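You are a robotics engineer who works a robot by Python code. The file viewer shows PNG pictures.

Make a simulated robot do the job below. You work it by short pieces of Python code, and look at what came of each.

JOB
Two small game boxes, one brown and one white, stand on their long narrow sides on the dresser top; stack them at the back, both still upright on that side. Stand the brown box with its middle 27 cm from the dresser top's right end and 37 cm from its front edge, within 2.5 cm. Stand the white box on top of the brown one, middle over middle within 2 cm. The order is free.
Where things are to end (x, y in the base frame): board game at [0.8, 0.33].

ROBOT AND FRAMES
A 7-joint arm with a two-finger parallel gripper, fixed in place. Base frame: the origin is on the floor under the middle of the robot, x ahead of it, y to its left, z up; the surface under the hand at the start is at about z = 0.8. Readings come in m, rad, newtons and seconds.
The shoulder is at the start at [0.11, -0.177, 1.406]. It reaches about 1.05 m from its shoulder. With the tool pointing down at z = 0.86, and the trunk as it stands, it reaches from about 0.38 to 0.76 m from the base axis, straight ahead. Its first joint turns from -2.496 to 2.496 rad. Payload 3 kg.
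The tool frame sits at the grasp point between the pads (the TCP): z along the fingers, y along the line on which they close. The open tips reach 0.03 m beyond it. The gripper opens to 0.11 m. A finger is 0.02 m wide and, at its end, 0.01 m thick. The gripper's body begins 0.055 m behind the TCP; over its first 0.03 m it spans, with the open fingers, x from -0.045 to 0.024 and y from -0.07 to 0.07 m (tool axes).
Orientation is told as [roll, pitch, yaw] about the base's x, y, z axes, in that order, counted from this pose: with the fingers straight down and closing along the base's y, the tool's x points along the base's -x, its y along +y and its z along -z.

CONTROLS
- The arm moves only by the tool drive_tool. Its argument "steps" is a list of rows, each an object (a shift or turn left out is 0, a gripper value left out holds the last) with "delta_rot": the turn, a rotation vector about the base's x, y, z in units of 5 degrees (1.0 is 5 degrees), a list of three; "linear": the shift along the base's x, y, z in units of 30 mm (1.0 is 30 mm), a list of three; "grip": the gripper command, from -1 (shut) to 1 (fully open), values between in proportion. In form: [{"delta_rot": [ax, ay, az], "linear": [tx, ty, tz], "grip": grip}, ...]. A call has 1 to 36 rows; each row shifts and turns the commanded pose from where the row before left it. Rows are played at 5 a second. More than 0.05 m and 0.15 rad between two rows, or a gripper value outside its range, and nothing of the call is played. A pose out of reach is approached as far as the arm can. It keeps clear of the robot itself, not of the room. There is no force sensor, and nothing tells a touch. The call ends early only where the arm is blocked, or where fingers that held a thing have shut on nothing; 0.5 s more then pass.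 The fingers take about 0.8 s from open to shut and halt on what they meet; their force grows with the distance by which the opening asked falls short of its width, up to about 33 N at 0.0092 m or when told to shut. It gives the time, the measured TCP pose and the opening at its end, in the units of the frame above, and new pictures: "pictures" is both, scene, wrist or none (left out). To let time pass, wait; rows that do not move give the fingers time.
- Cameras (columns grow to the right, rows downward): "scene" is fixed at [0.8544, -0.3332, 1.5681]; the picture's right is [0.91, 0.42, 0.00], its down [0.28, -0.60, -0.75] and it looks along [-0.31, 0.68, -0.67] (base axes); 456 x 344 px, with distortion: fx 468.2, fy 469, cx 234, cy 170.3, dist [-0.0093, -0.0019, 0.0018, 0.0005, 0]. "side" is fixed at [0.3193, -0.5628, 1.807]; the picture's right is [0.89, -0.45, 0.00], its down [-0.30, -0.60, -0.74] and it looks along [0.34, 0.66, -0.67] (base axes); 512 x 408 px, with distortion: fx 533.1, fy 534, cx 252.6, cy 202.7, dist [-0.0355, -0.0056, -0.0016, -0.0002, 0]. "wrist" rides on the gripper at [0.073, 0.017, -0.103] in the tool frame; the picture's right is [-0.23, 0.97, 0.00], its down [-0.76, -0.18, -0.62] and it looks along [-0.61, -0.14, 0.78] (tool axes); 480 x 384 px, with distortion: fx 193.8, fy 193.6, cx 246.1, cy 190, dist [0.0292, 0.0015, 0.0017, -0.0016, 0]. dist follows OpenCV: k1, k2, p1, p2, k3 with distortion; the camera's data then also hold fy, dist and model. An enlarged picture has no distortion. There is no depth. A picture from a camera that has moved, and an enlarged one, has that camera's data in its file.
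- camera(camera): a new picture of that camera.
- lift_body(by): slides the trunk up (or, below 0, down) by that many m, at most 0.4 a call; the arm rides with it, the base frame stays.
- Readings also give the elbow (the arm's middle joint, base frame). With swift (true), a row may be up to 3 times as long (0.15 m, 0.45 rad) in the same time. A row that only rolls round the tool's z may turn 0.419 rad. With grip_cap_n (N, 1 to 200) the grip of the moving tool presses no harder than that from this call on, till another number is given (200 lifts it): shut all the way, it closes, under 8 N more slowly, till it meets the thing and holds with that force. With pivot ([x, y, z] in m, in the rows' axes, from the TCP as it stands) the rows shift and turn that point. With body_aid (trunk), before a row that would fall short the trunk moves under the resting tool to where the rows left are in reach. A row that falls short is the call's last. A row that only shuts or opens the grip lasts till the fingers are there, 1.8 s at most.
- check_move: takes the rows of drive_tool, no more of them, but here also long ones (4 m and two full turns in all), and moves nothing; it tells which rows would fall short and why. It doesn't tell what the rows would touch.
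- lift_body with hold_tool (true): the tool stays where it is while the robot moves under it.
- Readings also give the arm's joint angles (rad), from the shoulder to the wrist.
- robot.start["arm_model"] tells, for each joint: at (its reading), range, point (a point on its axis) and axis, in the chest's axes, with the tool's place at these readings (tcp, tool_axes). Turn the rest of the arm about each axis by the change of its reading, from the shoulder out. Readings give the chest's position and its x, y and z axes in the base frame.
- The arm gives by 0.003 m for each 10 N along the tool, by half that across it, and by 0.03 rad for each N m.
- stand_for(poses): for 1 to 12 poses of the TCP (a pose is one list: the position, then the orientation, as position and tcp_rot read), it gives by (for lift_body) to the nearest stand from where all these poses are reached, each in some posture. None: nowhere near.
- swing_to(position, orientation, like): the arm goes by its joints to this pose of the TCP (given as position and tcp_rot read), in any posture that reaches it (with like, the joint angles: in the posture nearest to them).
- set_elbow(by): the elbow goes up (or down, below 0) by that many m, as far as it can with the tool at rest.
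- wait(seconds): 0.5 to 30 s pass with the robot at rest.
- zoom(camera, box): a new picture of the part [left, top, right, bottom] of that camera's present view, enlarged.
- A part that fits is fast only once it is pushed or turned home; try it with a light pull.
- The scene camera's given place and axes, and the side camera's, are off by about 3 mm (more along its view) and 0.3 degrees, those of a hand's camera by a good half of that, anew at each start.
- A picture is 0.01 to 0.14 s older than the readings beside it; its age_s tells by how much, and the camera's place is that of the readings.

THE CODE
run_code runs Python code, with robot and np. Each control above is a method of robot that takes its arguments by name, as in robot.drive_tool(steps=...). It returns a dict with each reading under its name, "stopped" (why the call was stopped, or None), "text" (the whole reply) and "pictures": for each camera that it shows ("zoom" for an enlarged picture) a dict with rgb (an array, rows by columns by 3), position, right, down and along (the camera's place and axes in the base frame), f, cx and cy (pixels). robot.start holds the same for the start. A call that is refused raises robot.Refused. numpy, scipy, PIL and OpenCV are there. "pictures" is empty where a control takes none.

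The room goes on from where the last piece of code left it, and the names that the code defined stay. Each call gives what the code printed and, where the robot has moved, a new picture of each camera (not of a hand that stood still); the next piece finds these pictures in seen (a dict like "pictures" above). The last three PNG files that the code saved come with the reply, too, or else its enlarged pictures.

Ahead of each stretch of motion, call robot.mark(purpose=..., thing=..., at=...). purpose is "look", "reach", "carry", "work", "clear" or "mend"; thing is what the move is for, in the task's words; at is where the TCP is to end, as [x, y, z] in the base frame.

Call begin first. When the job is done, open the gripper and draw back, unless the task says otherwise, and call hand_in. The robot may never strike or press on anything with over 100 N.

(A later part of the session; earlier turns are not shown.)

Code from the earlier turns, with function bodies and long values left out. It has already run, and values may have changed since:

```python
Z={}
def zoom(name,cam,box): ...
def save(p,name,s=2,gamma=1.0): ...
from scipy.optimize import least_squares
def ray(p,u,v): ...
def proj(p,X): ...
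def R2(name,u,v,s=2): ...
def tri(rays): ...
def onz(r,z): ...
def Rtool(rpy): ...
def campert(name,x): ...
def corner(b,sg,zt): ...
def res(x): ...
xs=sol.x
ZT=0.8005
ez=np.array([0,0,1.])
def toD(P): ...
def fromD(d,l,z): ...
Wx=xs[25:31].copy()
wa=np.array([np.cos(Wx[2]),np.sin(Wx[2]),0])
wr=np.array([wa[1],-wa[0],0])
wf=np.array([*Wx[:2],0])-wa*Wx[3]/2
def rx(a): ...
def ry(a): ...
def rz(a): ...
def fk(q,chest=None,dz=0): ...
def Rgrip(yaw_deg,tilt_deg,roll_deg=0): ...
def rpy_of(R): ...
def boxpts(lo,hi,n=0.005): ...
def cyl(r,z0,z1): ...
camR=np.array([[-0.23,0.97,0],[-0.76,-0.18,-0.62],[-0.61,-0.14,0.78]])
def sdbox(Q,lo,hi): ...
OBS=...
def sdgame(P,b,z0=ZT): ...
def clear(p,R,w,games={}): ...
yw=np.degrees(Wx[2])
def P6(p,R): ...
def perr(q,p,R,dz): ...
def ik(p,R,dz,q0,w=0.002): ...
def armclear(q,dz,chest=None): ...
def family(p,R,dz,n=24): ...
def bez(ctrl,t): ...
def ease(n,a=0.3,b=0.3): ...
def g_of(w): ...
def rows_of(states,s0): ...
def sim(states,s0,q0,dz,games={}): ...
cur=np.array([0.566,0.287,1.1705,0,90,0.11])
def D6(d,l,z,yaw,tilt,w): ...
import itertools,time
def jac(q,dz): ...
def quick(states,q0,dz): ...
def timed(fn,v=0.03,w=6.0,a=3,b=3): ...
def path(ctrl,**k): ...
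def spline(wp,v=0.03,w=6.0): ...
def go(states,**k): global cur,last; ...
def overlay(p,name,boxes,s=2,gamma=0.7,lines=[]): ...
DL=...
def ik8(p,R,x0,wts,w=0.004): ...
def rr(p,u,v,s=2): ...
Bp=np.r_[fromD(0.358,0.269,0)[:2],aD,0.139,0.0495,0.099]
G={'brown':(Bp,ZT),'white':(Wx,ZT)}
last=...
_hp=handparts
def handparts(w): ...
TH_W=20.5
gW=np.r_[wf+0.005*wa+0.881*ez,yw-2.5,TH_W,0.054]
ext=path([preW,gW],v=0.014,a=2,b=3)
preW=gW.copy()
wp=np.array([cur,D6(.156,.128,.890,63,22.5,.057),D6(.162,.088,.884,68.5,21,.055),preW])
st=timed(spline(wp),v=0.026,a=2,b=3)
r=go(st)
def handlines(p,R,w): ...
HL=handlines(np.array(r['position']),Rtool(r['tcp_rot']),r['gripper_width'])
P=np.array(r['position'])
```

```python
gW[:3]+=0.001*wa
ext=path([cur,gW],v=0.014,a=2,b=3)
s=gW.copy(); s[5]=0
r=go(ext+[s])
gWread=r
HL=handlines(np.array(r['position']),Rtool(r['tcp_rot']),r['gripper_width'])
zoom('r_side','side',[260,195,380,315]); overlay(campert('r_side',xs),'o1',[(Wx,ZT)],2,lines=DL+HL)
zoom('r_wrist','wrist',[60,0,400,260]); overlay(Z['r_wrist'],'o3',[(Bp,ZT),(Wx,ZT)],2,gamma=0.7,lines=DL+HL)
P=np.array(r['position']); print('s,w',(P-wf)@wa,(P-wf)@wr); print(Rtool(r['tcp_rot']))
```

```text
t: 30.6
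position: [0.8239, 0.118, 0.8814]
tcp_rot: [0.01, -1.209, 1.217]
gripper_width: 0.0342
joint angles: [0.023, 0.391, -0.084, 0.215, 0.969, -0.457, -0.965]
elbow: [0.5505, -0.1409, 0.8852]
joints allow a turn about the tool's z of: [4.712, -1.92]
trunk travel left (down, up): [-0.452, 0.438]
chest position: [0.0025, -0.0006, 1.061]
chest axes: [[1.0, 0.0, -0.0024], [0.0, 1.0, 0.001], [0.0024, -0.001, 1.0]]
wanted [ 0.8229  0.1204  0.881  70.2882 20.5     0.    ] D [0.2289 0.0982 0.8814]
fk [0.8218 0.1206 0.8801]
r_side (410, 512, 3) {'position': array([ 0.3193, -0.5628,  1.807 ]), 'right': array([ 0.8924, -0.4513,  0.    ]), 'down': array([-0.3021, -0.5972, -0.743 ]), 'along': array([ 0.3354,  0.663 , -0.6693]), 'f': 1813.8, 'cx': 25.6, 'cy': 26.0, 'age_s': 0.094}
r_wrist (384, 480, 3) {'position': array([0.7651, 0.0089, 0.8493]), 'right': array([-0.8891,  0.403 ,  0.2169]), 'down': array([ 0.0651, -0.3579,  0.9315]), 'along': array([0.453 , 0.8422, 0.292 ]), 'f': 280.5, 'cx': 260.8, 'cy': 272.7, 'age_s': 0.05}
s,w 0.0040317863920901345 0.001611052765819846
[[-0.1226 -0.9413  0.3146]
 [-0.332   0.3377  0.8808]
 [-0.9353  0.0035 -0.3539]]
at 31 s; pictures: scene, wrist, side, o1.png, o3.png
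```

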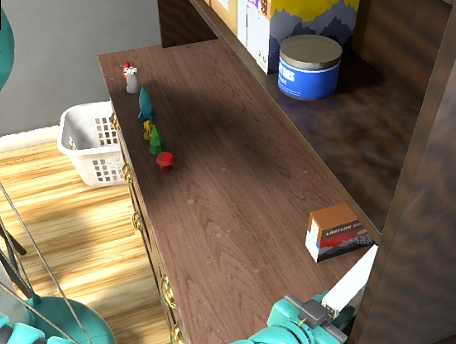

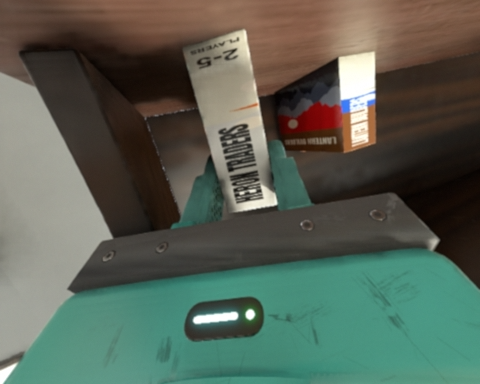

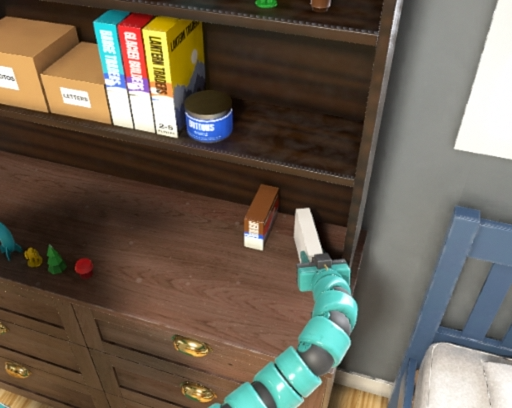

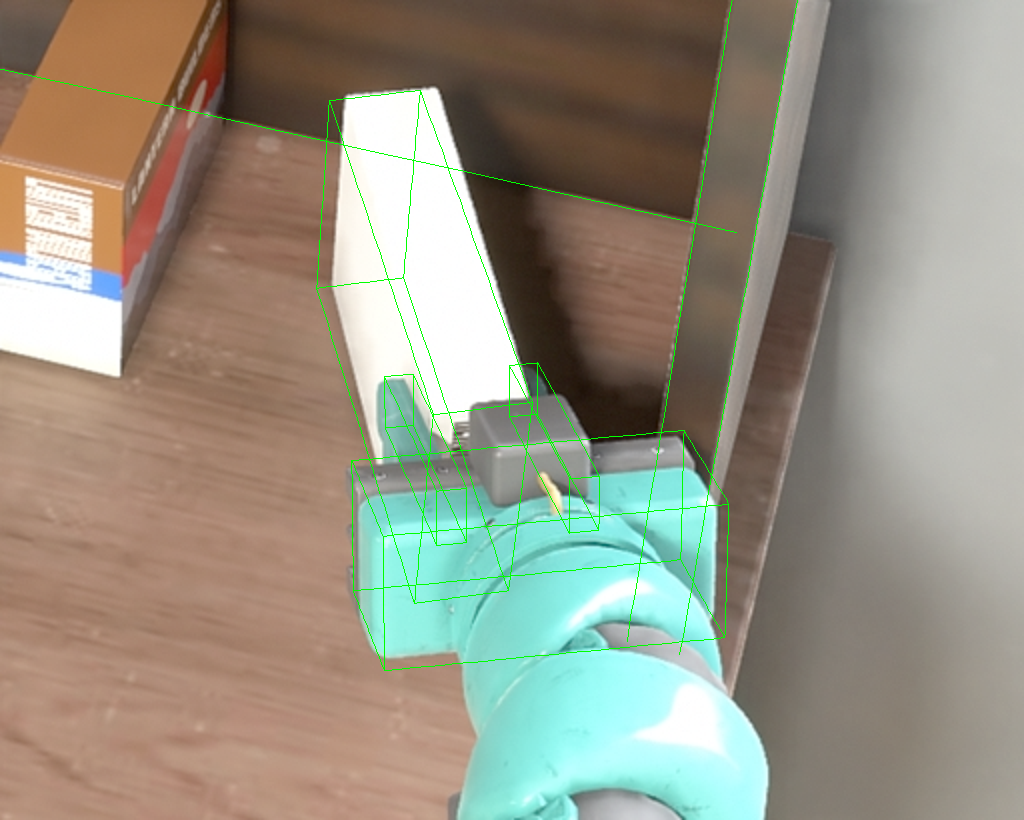

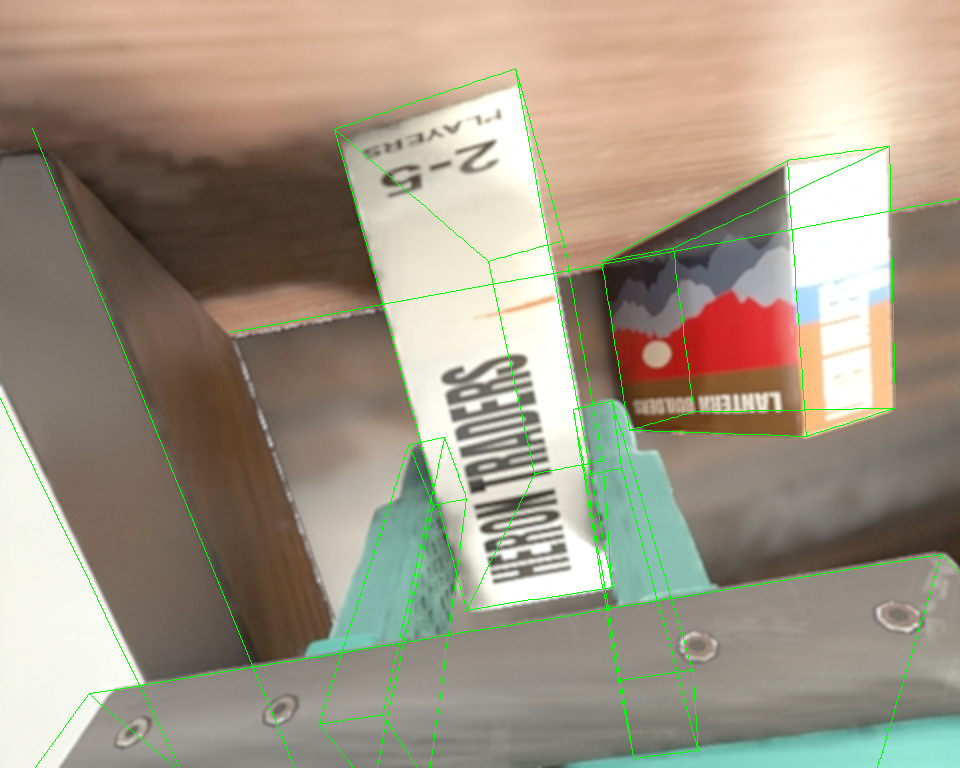

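```python
W0=seen['wrist']['rgb'].copy()
up=D6(0.238,0.175,1.003,50,TH_W,0)
st=path([cur,D6(.222,.104,.925,68,TH_W,0),D6(.225,.125,.99,58,TH_W,0),up],v=0.022,w=4,a=3,b=3)
def heldbox(s,offs=0.074):
    y=np.radians(s[3]); return np.r_[s[0]+offs*np.cos(y),s[1]+offs*np.sin(y),y,Wx[3:]], s[2]-0.881+ZT
def boxclear(s):
    b,z0=heldbox(s); P=boxpts([-b[3]/2,-b[4]/2,0],[b[3]/2,b[4]/2,b[5]])@rz(b[2]).T+np.array([b[0],b[1],z0])
    o={k:round(float(sdbox(toD(P),*v).min()),4) for k,v in OBS.items()}; o['brown']=round(float(sdgame(P,Bp).min()),4); return o
q=sim(st,cur,last['joint angles'],-0.26,{'brown':(Bp,ZT)})
print({k:min(boxclear(s)[k] for s in st) for k in boxclear(cur)})
robot.mark(purpose='carry',thing='white game box',at=[float(v) for v in fromD(.277,.269,.981)])
r=go(st)
hb=heldbox(cur)
zoom('t_side','side',[230,150,360,280]); overlay(campert('t_side',xs),'o1',[hb,(Bp,ZT)],2,gamma=1.0,lines=DL)
zoom('t_scene','scene',[280,170,400,290]); overlay(campert('t_scene',xs),'o2',[hb],2,gamma=1.0)
zoom('t_wrist','wrist',[60,0,400,260]); overlay(Z['t_wrist'],'o3',[(Bp,ZT),hb],2,gamma=0.7,lines=DL)
```

```text
[0.229 0.101 0.884] [70.1 20.5] step 0.003 0.003 [ 0.02  0.39 -0.08  0.22  0.96 -0.46 -0.95] e0.0000 {'panel': (0.0097, 'body'), 'top': (0.0179, 'cam')} {}
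[0.228 0.102 0.894] [69.4 20.5] step 0.010 0.012 [ 0.02  0.39 -0.09  0.23  0.95 -0.46 -0.91] e0.0000 {'panel': (0.0119, 'body'), 'top': (0.0277, 'cam')} {}
[0.226 0.105 0.91 ] [68.  20.5] step 0.016 0.024 [ 0.02  0.39 -0.09  0.25  0.91 -0.47 -0.84] e0.0000 {'panel': (0.015, 'body')} {}
[0.226 0.11  0.927] [66.1 20.5] step 0.018 0.035 [ 0.    0.38 -0.09  0.27  0.87 -0.47 -0.76] e0.0000 {'panel': (0.0188, 'body')} {}
[0.226 0.116 0.943] [63.8 20.5] step 0.017 0.039 [-0.02  0.38 -0.09  0.29  0.82 -0.48 -0.68] e0.0000 {'panel': (0.0238, 'body')} {}
[0.226 0.123 0.958] [61.5 20.5] step 0.017 0.041 [-0.04  0.38 -0.09  0.31  0.76 -0.48 -0.6 ] e0.0000 {'panel': (0.0302, 'body')} {}
[0.228 0.132 0.972] [59.  20.5] step 0.016 0.043 [-0.07  0.38 -0.09  0.33  0.7  -0.49 -0.52] e0.0000 {'panel': (0.0384, 'body')} {}
[0.23  0.142 0.984] [56.4 20.5] step 0.016 0.045 [-0.11  0.37 -0.09  0.35  0.63 -0.49 -0.45] e0.0000 {} {}
[0.233 0.154 0.994] [53.8 20.5] step 0.016 0.045 [-0.16  0.37 -0.08  0.37  0.56 -0.5  -0.38] e0.0000 {} {}
[0.235 0.165 1.   ] [51.7 20.5] step 0.013 0.037 [-0.2   0.37 -0.08  0.38  0.5  -0.5  -0.33] e0.0000 {} {}
[0.237 0.172 1.002] [50.4 20.5] step 0.008 0.022 [-0.22  0.37 -0.08  0.38  0.46 -0.5  -0.3 ] e0.0000 {} {}
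[0.238 0.175 1.003] [50.  20.5] step 0.003 0.007 [-0.23  0.37 -0.08  0.39  0.44 -0.51 -0.29] e0.0000 {} {}
every row is in reach
{'panel': 0.0452, 'shelf': 0.1009, 'top': 0.0033, 'back': 0.0459, 'shelfstuff': 0.175, 'brown': 0.0451}
t: 33.5
position: [0.7777, 0.1779, 1.0]
tcp_rot: [0.007, -1.21, 0.867]
gripper_width: 0.0342
joint angles: [-0.269, 0.365, -0.033, 0.386, 0.496, -0.503, -0.276]
elbow: [0.5104, -0.051, 0.9194]
joints allow a turn about the tool's z of: [3.316, -2.793]
trunk travel left (down, up): [-0.452, 0.438]
chest position: [0.003, 0.0001, 1.0602]
chest axes: [[1.0, 0.0, -0.0022], [0.0, 1.0, 0.0006], [0.0022, -0.0006, 1.0]]
wanted [ 0.776   0.1787  1.003  50.     20.5     0.    ] D [0.2386 0.1733 1.    ]
fk [0.7769 0.1786 0.9999]
t_side (410, 512, 3) {'position': array([ 0.3193, -0.5628,  1.807 ]), 'right': array([ 0.8924, -0.4513,  0.    ]), 'down': array([-0.3021, -0.5972, -0.743 ]), 'along': array([ 0.3354,  0.663 , -0.6693]), 'f': 1678.9, 'cx': 121.9, 'cy': 165.6, 'age_s': 0.048}
t_scene (347, 456, 3) {'position': array([ 0.8544, -0.3332,  1.5681]), 'right': array([0.9091, 0.4167, 0.    ]), 'down': array([ 0.2771, -0.6046, -0.7468]), 'along': array([-0.3112,  0.6788, -0.6651]), 'f': 1355.6, 'cx': -79.1, 'cy': 1.1, 'age_s': 0.068}
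t_wrist (384, 480, 3) {'position': array([0.6853, 0.0943, 0.9692]), 'right': array([-0.6939,  0.6871,  0.2153]), 'down': array([-0.0646, -0.3573,  0.9318]), 'along': array([0.7171, 0.6327, 0.2924]), 'f': 280.5, 'cx': 260.8, 'cy': 272.7, 'age_s': 0.038}
at 34 s; pictures: scene, wrist, side, o1.png, o2.png, o3.png
```

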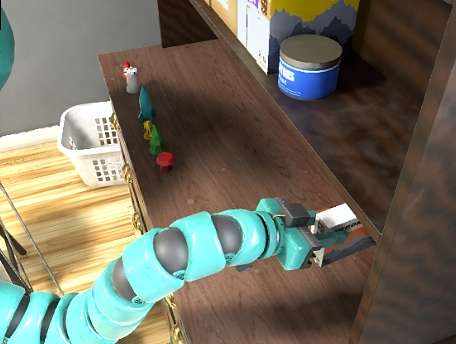

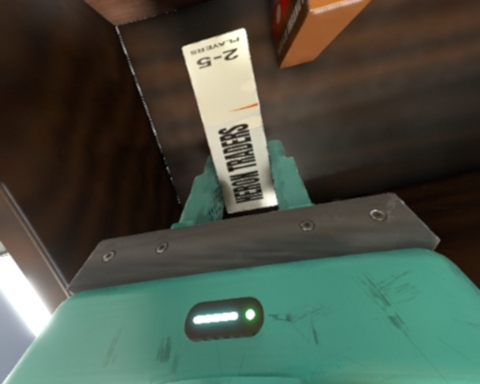

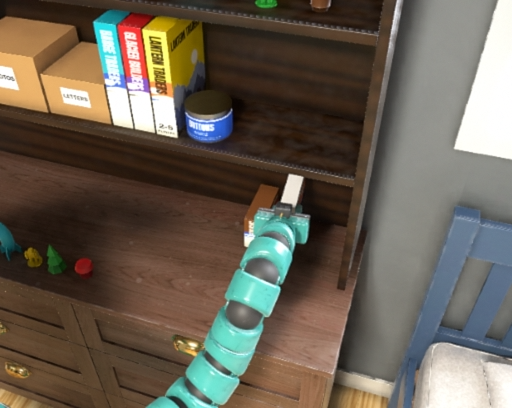

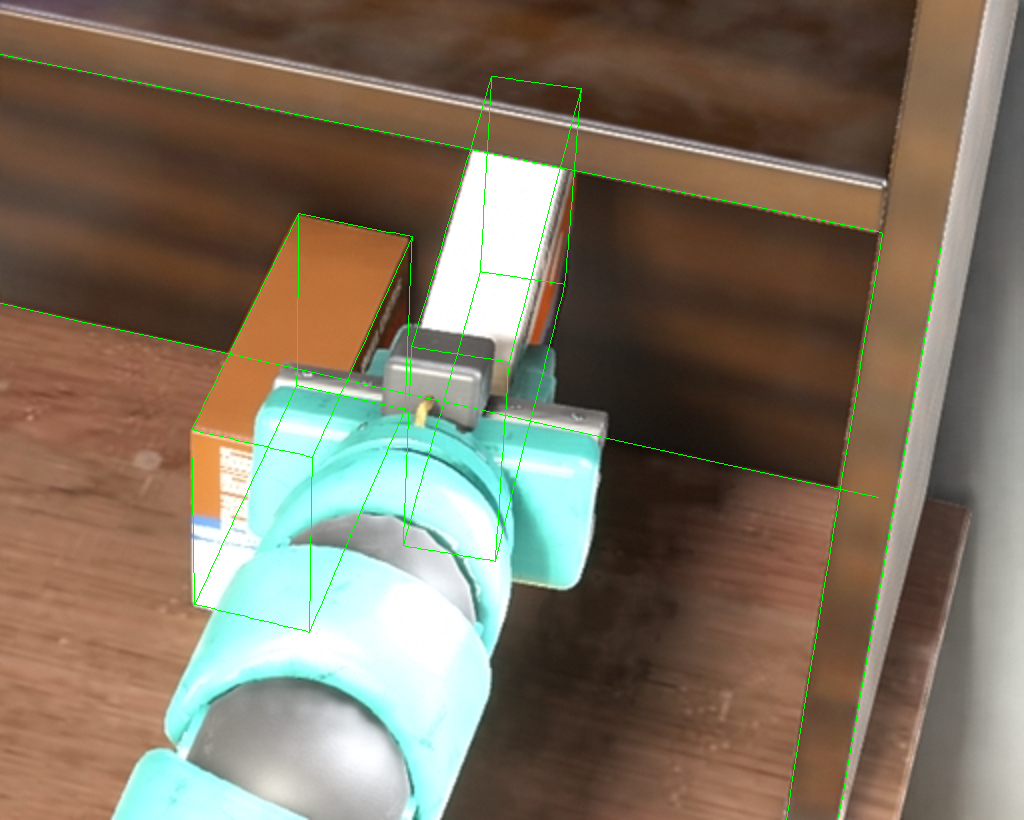

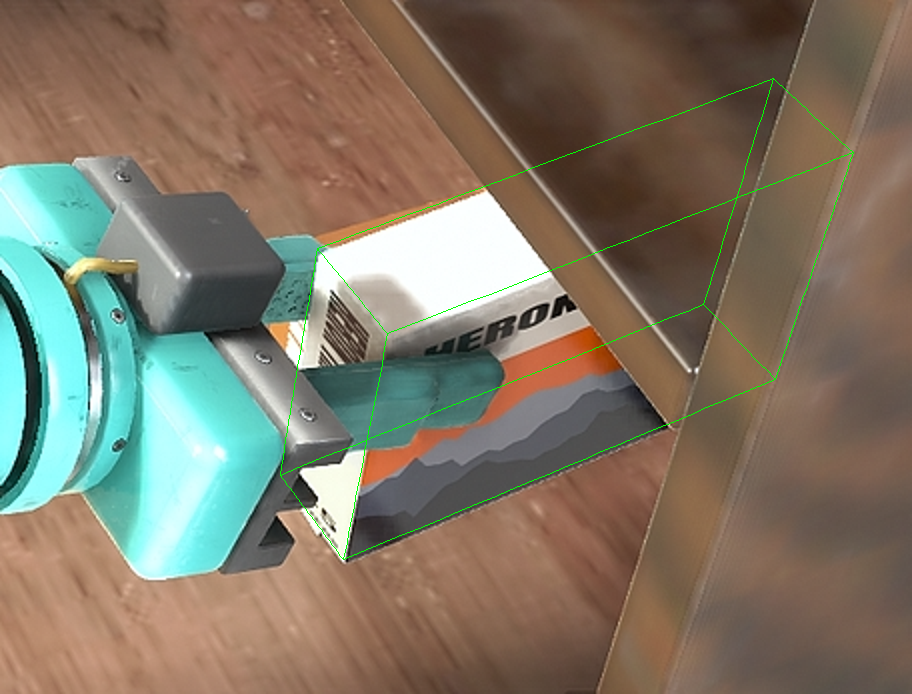

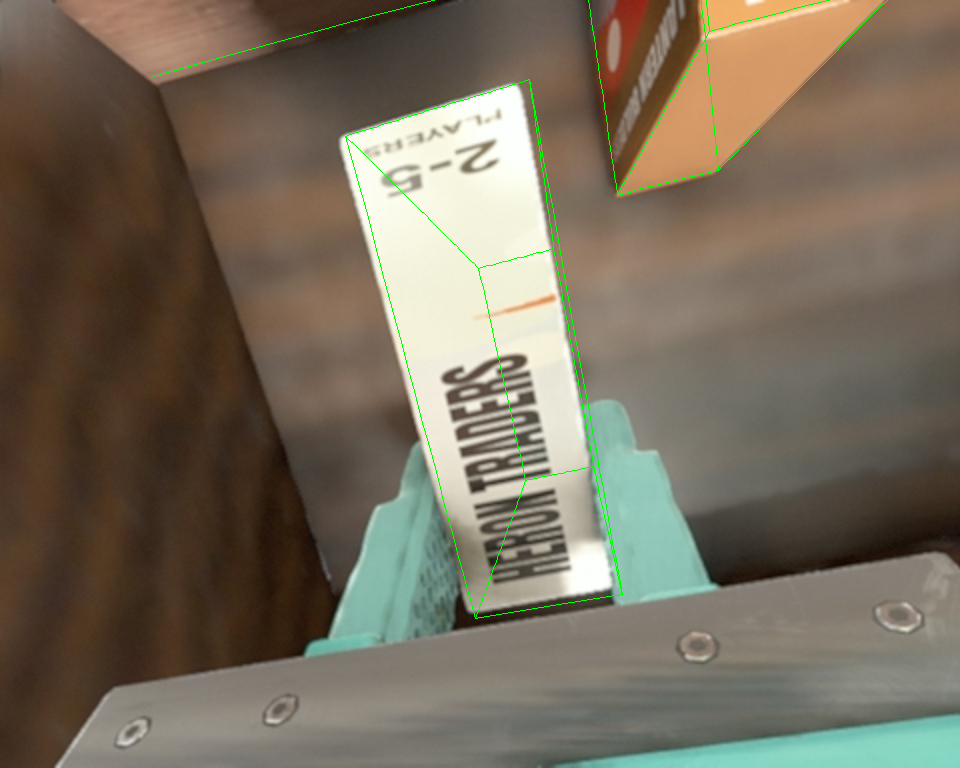

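```python
plW=D6(0.277,0.269,0.9805,45,TH_W,0)
wp=np.array([cur,D6(.256,.228,1.003,46.5,TH_W,0),D6(.273,.264,0.999,45,TH_W,0),D6(.277,.269,.989,45,TH_W,0),plW])
st=timed(spline(wp),v=0.018,w=4,a=2,b=5)
for s in st: print(np.round(toD(s[:3]),4),boxclear(s),clear(s[:3],Rgrip(s[3],s[4]),0.035)['shelf'])
t=robot.check_move(steps=rows_of(st,cur))['text']; print(t,len(st))
if t.startswith('every'):
    robot.mark(purpose='carry',thing='white game box',at=[float(v) for v in plW[:3]])
    r=go(st)
    hb=heldbox(cur)
    zoom('t_side','side',[210,150,330,270]); overlay(campert('t_side',xs),'o1',[hb,(Bp,ZT)],2,gamma=1.0,lines=DL)
    zoom('t_scene','scene',[280,165,385,270]); overlay(campert('t_scene',xs),'o2',[hb,(Bp,ZT)],2,gamma=1.0)
    zoom('t_wrist','wrist',[140,0,300,128]); save(Z['t_wrist'],'o3',2,gamma=0.8)
```

```text
[0.239  0.1786 1.003 ] {'panel': 0.1232, 'shelf': 0.1009, 'top': 0.122, 'back': 0.0449, 'shelfstuff': 0.1729, 'brown': 0.0427} (0.0598, 'motor')
[0.2422 0.1896 1.003 ] {'panel': 0.1342, 'shelf': 0.1009, 'top': 0.122, 'back': 0.0418, 'shelfstuff': 0.1669, 'brown': 0.0356} (0.0586, 'motor')
[0.2469 0.2042 1.003 ] {'panel': 0.1489, 'shelf': 0.1009, 'top': 0.122, 'back': 0.0372, 'shelfstuff': 0.1591, 'brown': 0.0276} (0.057, 'motor')
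[0.2523 0.2187 1.003 ] {'panel': 0.1635, 'shelf': 0.1009, 'top': 0.122, 'back': 0.032, 'shelfstuff': 0.1516, 'brown': 0.0232} (0.0553, 'motor')
[0.2581 0.2332 1.0029] {'panel': 0.178, 'shelf': 0.1009, 'top': 0.1219, 'back': 0.0263, 'shelfstuff': 0.1447, 'brown': 0.0229} (0.0534, 'motor')
[0.2642 0.2476 1.0021] {'panel': 0.1925, 'shelf': 0.1018, 'top': 0.1211, 'back': 0.0204, 'shelfstuff': 0.1393, 'brown': 0.0221} (0.0521, 'motor')
[0.2705 0.2602 1.0002] {'panel': 0.2051, 'shelf': 0.1037, 'top': 0.1192, 'back': 0.0143, 'shelfstuff': 0.1362, 'brown': 0.0202} (0.0518, 'motor')
[0.2758 0.2675 0.9945] {'panel': 0.2124, 'shelf': 0.1094, 'top': 0.1135, 'back': 0.009, 'shelfstuff': 0.139, 'brown': 0.0145} (0.0552, 'motor')
[0.277  0.269  0.9869] {'panel': 0.2139, 'shelf': 0.117, 'top': 0.1059, 'back': 0.0078, 'shelfstuff': 0.1457, 'brown': 0.0069} (0.062, 'motor')
[0.277  0.269  0.9821] {'panel': 0.2139, 'shelf': 0.1218, 'top': 0.1011, 'back': 0.0078, 'shelfstuff': 0.1503, 'brown': 0.0021} (0.0664, 'motor')
[0.277  0.269  0.9805] {'panel': 0.2139, 'shelf': 0.1234, 'top': 0.0995, 'back': 0.0078, 'shelfstuff': 0.1518, 'brown': 0.0005} (0.0679, 'motor')
every row is in reach 11
t: 36.0
position: [0.7392, 0.2735, 0.9805]
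tcp_rot: [-0.001, -1.215, 0.788]
gripper_width: 0.0342
joint angles: [-0.532, 0.347, -0.012, 0.394, 0.213, -0.473, -0.129]
elbow: [0.4594, 0.0377, 0.8971]
joints allow a turn about the tool's z of: [3.142, -2.967]
trunk travel left (down, up): [-0.452, 0.438]
chest position: [0.0027, 0.0005, 1.0602]
chest axes: [[1.0, 0.0, -0.002], [0.0, 1.0, 0.0002], [0.002, -0.0002, 1.0]]
wanted [ 0.7371  0.2727  0.9805 45.     20.5     0.    ] D [0.279  0.2681 0.9805]
fk [0.7375 0.2744 0.9786]
t_side (410, 512, 3) {'position': array([ 0.3193, -0.5628,  1.807 ]), 'right': array([ 0.8924, -0.4513,  0.    ]), 'down': array([-0.3021, -0.5972, -0.743 ]), 'along': array([ 0.3354,  0.663 , -0.6693]), 'f': 1820.0, 'cx': 196.4, 'cy': 179.5, 'age_s': 0.088}
t_scene (347, 456, 3) {'position': array([ 0.8544, -0.3332,  1.5681]), 'right': array([0.9091, 0.4167, 0.    ]), 'down': array([ 0.2771, -0.6046, -0.7468]), 'along': array([-0.3112,  0.6788, -0.6651]), 'f': 1548.3, 'cx': -98.0, 'cy': 17.7, 'age_s': 0.041}
t_wrist (384, 480, 3) {'position': array([0.6392, 0.1985, 0.9478]), 'right': array([-0.6332,  0.7441,  0.213 ]), 'down': array([-0.0984, -0.3505,  0.9314]), 'along': array([0.7676, 0.5689, 0.2951]), 'f': 587.0, 'cx': 316.9, 'cy': 566.1, 'age_s': 0.044}
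at 36 s; pictures: scene, wrist, side, o1.png, o2.png, o3.png
```

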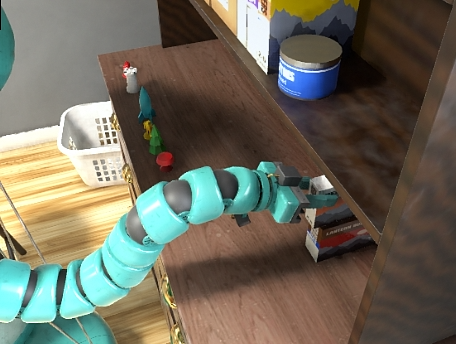

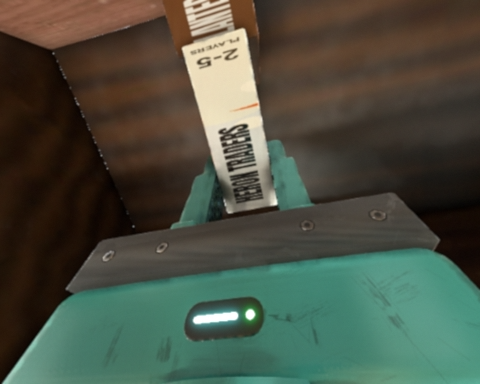

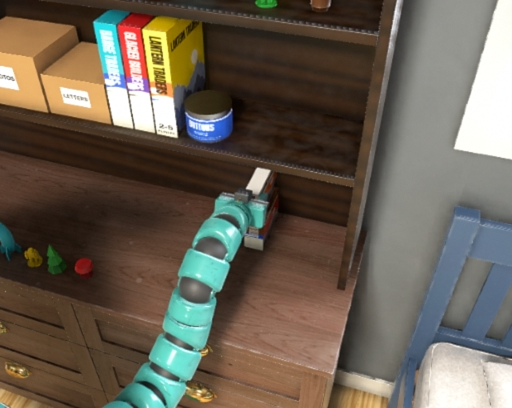

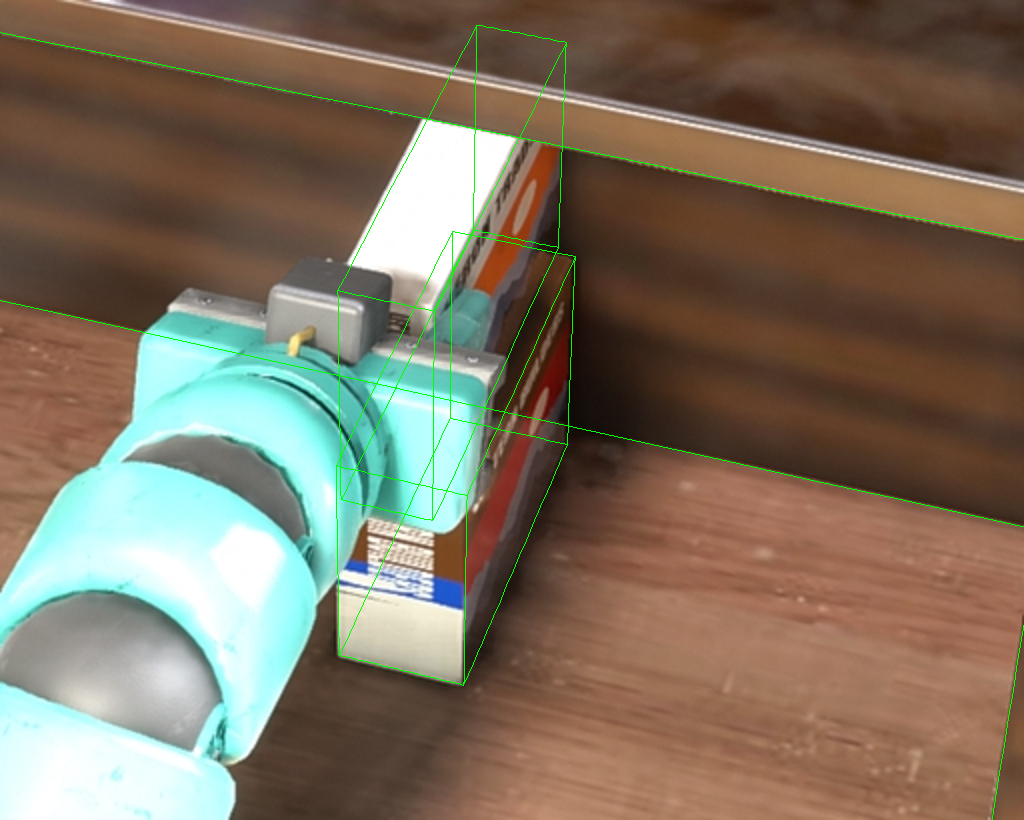

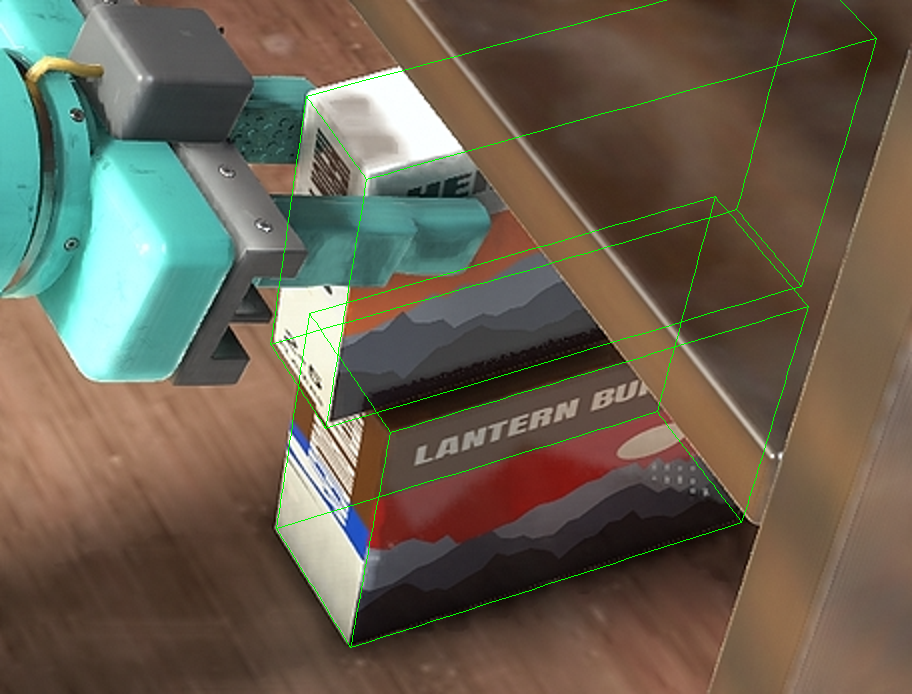

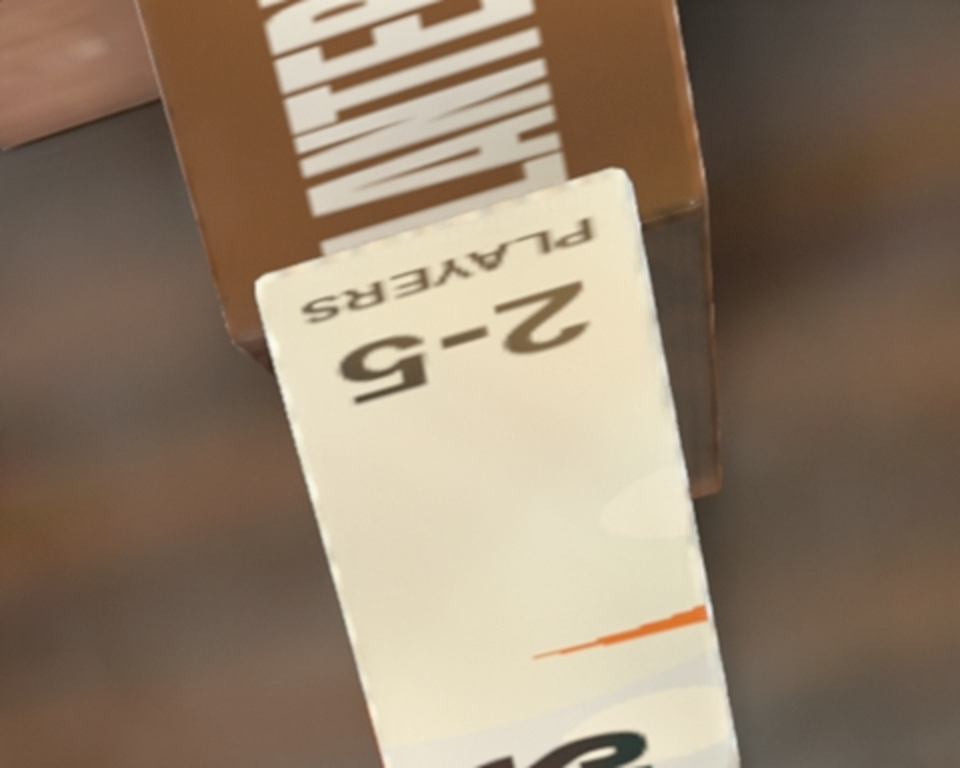

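```python
s0=cur.copy(); s0[5]=0.075
st=[s0]+path([s0,D6(.22,.269,.988,45,TH_W,.09),D6(.145,.269,1.0,45,TH_W,.11)],v=0.025,a=3,b=3)
t=robot.check_move(steps=rows_of(st,cur))['text']; print(t,len(st))
Q,e=quick(st,last['joint angles'],-0.26); print(np.round(Q[-1],2),e,armclear(Q[-1],-0.26))
if t.startswith('every'):
    robot.mark(purpose='clear',thing='white game box',at=[float(v) for v in st[-1][:3]])
    r=go(st)
    zoom('f_side','side',[220,160,315,255]); save(Z['f_side'],'o1',2,gamma=0.9)
    zoom('f_scene','scene',[280,165,385,270]); save(Z['f_scene'],'o2',2,gamma=0.8)
    zoom('f_wrist','wrist',[150,0,350,160]); save(Z['f_wrist'],'o3',2,gamma=0.8)
```

```text
every row is in reach 10
[-0.44  0.28 -0.01  0.57  0.31 -0.63 -0.04] 4.1077587307983445e-06 {'panel': 0.264, 'shelf': 0.171, 'top': 0.111}
t: 38.9
position: [0.6431, 0.1812, 0.9991]
tcp_rot: [-0.004, -1.215, 0.782]
gripper_width: 0.1094
joint angles: [-0.447, 0.274, -0.023, 0.569, 0.283, -0.632, -0.047]
elbow: [0.4297, -0.0161, 0.8742]
joints allow a turn about the tool's z of: [3.665, -3.316]
trunk travel left (down, up): [-0.452, 0.438]
chest position: [0.0017, 0.0008, 1.0594]
chest axes: [[1.0, 0.0, -0.0016], [0.0, 1.0, 0.0005], [0.0016, -0.0005, 1.0]]
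wanted [ 0.6438  0.1794  1.     45.     20.5     0.11  ] D [0.1458 0.2708 0.9991]
fk [0.6406 0.1819 0.9984]
f_side (410, 512, 3) {'position': array([ 0.3193, -0.5628,  1.807 ]), 'right': array([ 0.8924, -0.4513,  0.    ]), 'down': array([-0.3021, -0.5972, -0.743 ]), 'along': array([ 0.3354,  0.663 , -0.6693]), 'f': 2301.4, 'cx': 191.5, 'cy': 183.8, 'age_s': 0.092}
f_scene (347, 456, 3) {'position': array([ 0.8544, -0.3332,  1.5681]), 'right': array([0.9091, 0.4167, 0.    ]), 'down': array([ 0.2771, -0.6046, -0.7468]), 'along': array([-0.3112,  0.6788, -0.6651]), 'f': 1548.3, 'cx': -98.0, 'cy': 17.7, 'age_s': 0.045}
f_wrist (384, 480, 3) {'position': array([0.5431, 0.1045, 0.9669]), 'right': array([-0.6282,  0.7485,  0.2122]), 'down': array([-0.0999, -0.348 ,  0.9321]), 'along': array([0.7717, 0.5644, 0.2933]), 'f': 468.7, 'cx': 230.1, 'cy': 452.8, 'age_s': 0.048}
at 39 s; pictures: scene, wrist, side, o1.png, o2.png, o3.png
```

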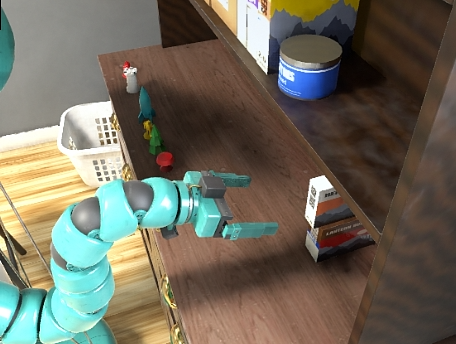

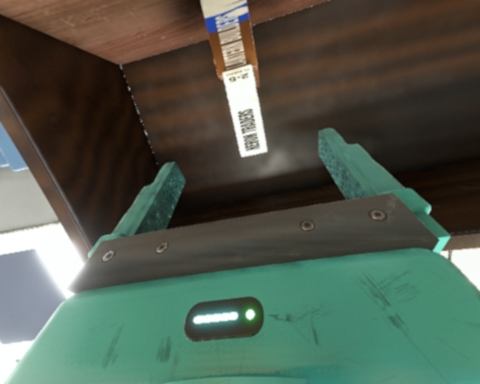

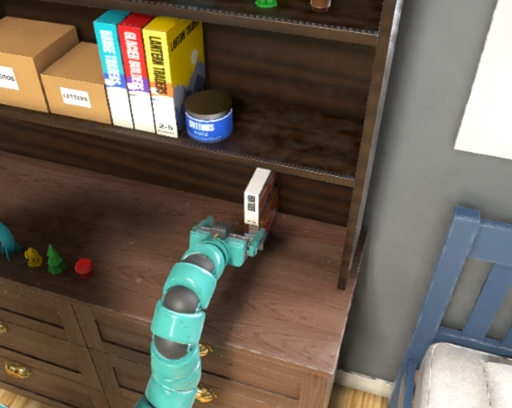

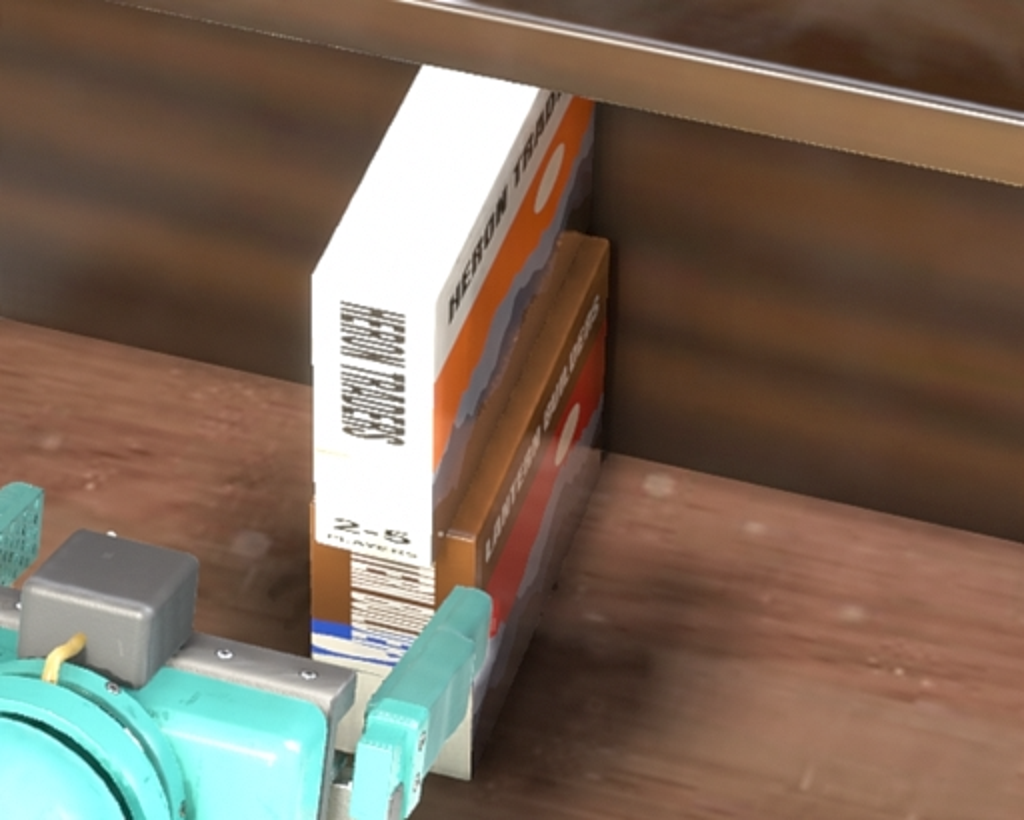

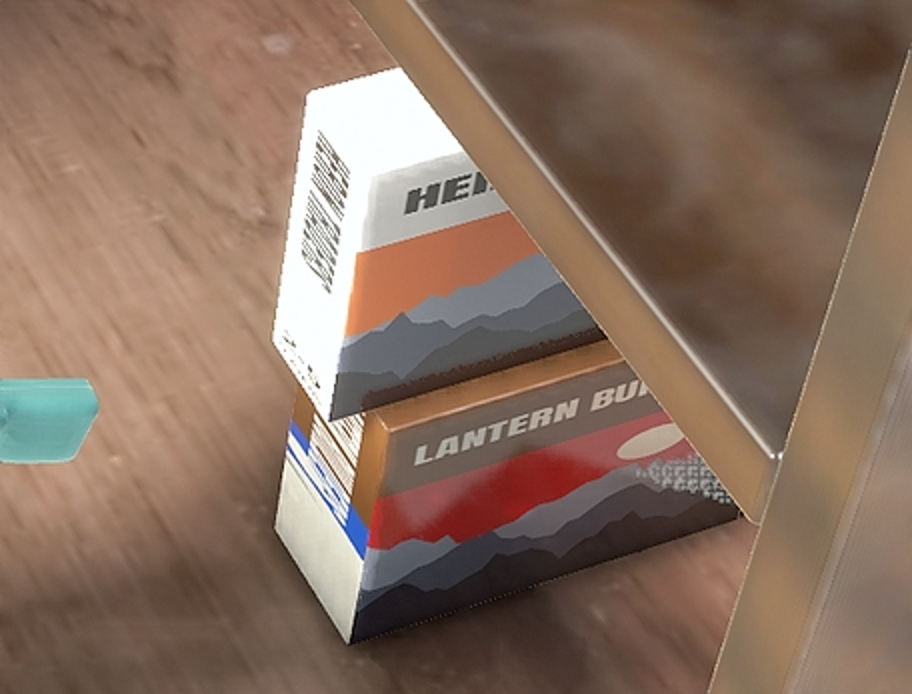

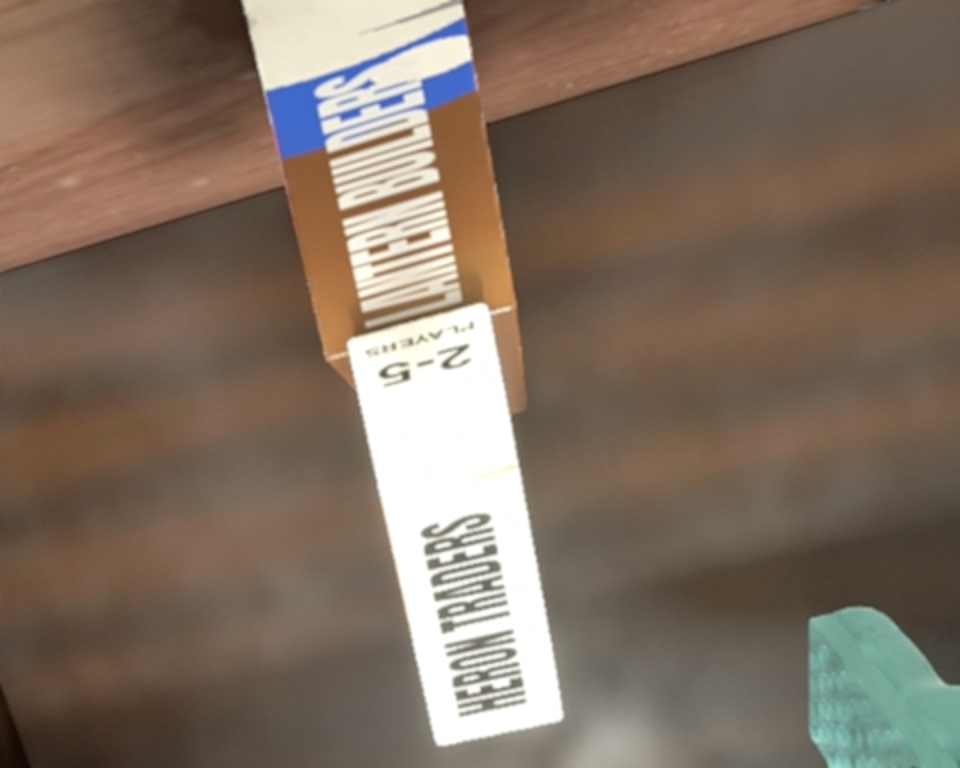

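```python
def fitbox(b0,z0,ob):
    def f(x):
        b=np.r_[x[:3],b0[3:]]; r=[]
        for sg,n,u,v in ob:
            o,d=rr(campert(n,xs) if 'wrist' not in n else Z[n],u,v); r.extend(np.cross(corner(b,sg,x[3])-o,d))
        return r
    s=least_squares(f,np.r_[b0[:3],z0]); return s.x,np.abs(s.fun).max()
xb,eb=fitbox(Bp,ZT,[((-1,1,0),'f_scene',275,529),((-1,-1,0),'f_scene',350,645),((-1,-1,1),'f_scene',388,431),((-1,-1,0),'f_side',471,780),((-1,-1,1),'f_side',476,540),((1,-1,1),'f_side',609,238),((-1,-1,1),'f_wrist',325,358),((-1,1,1),'f_wrist',516,308)])
xw,ew=fitbox(hb[0],0.9,[((-1,1,0),'f_scene',273,343),((-1,-1,0),'f_scene',328,424),((-1,1,1),'f_scene',306,92),((-1,-1,1),'f_scene',368,178),((-1,1,1),'f_side',312,274),((-1,1,0),'f_side',316,541),((-1,-1,0),'f_side',431,565),((1,-1,0),'f_side',588,225),((-1,-1,0),'f_wrist',347,339),((-1,1,0),'f_wrist',487,303),((-1,-1,1),'f_wrist',437,747),((-1,1,1),'f_wrist',564,721)])
print('brown',xb,toD([*xb[:2],xb[3]]),eb,'to given',np.linalg.norm(xb[:2]-[.8,.33]))
print('white',xw,toD([*xw[:2],xw[3]]),ew,'offset',np.linalg.norm(xw[:2]-xb[:2]))
```

```text
brown [0.7935 0.3295 0.7952 0.8012] [0.357  0.2693 0.8012] 0.0008444176665415304 to given 0.006568516156901458
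white [0.7893 0.3257 0.7915 0.9011] [0.3513 0.2696 0.9011] 0.0009649760639138805 offset 0.005660280830776271
at 39 s; pictures: none, as the robot has not moved
```

Request:
hand_in()

```text
Handed in.
```

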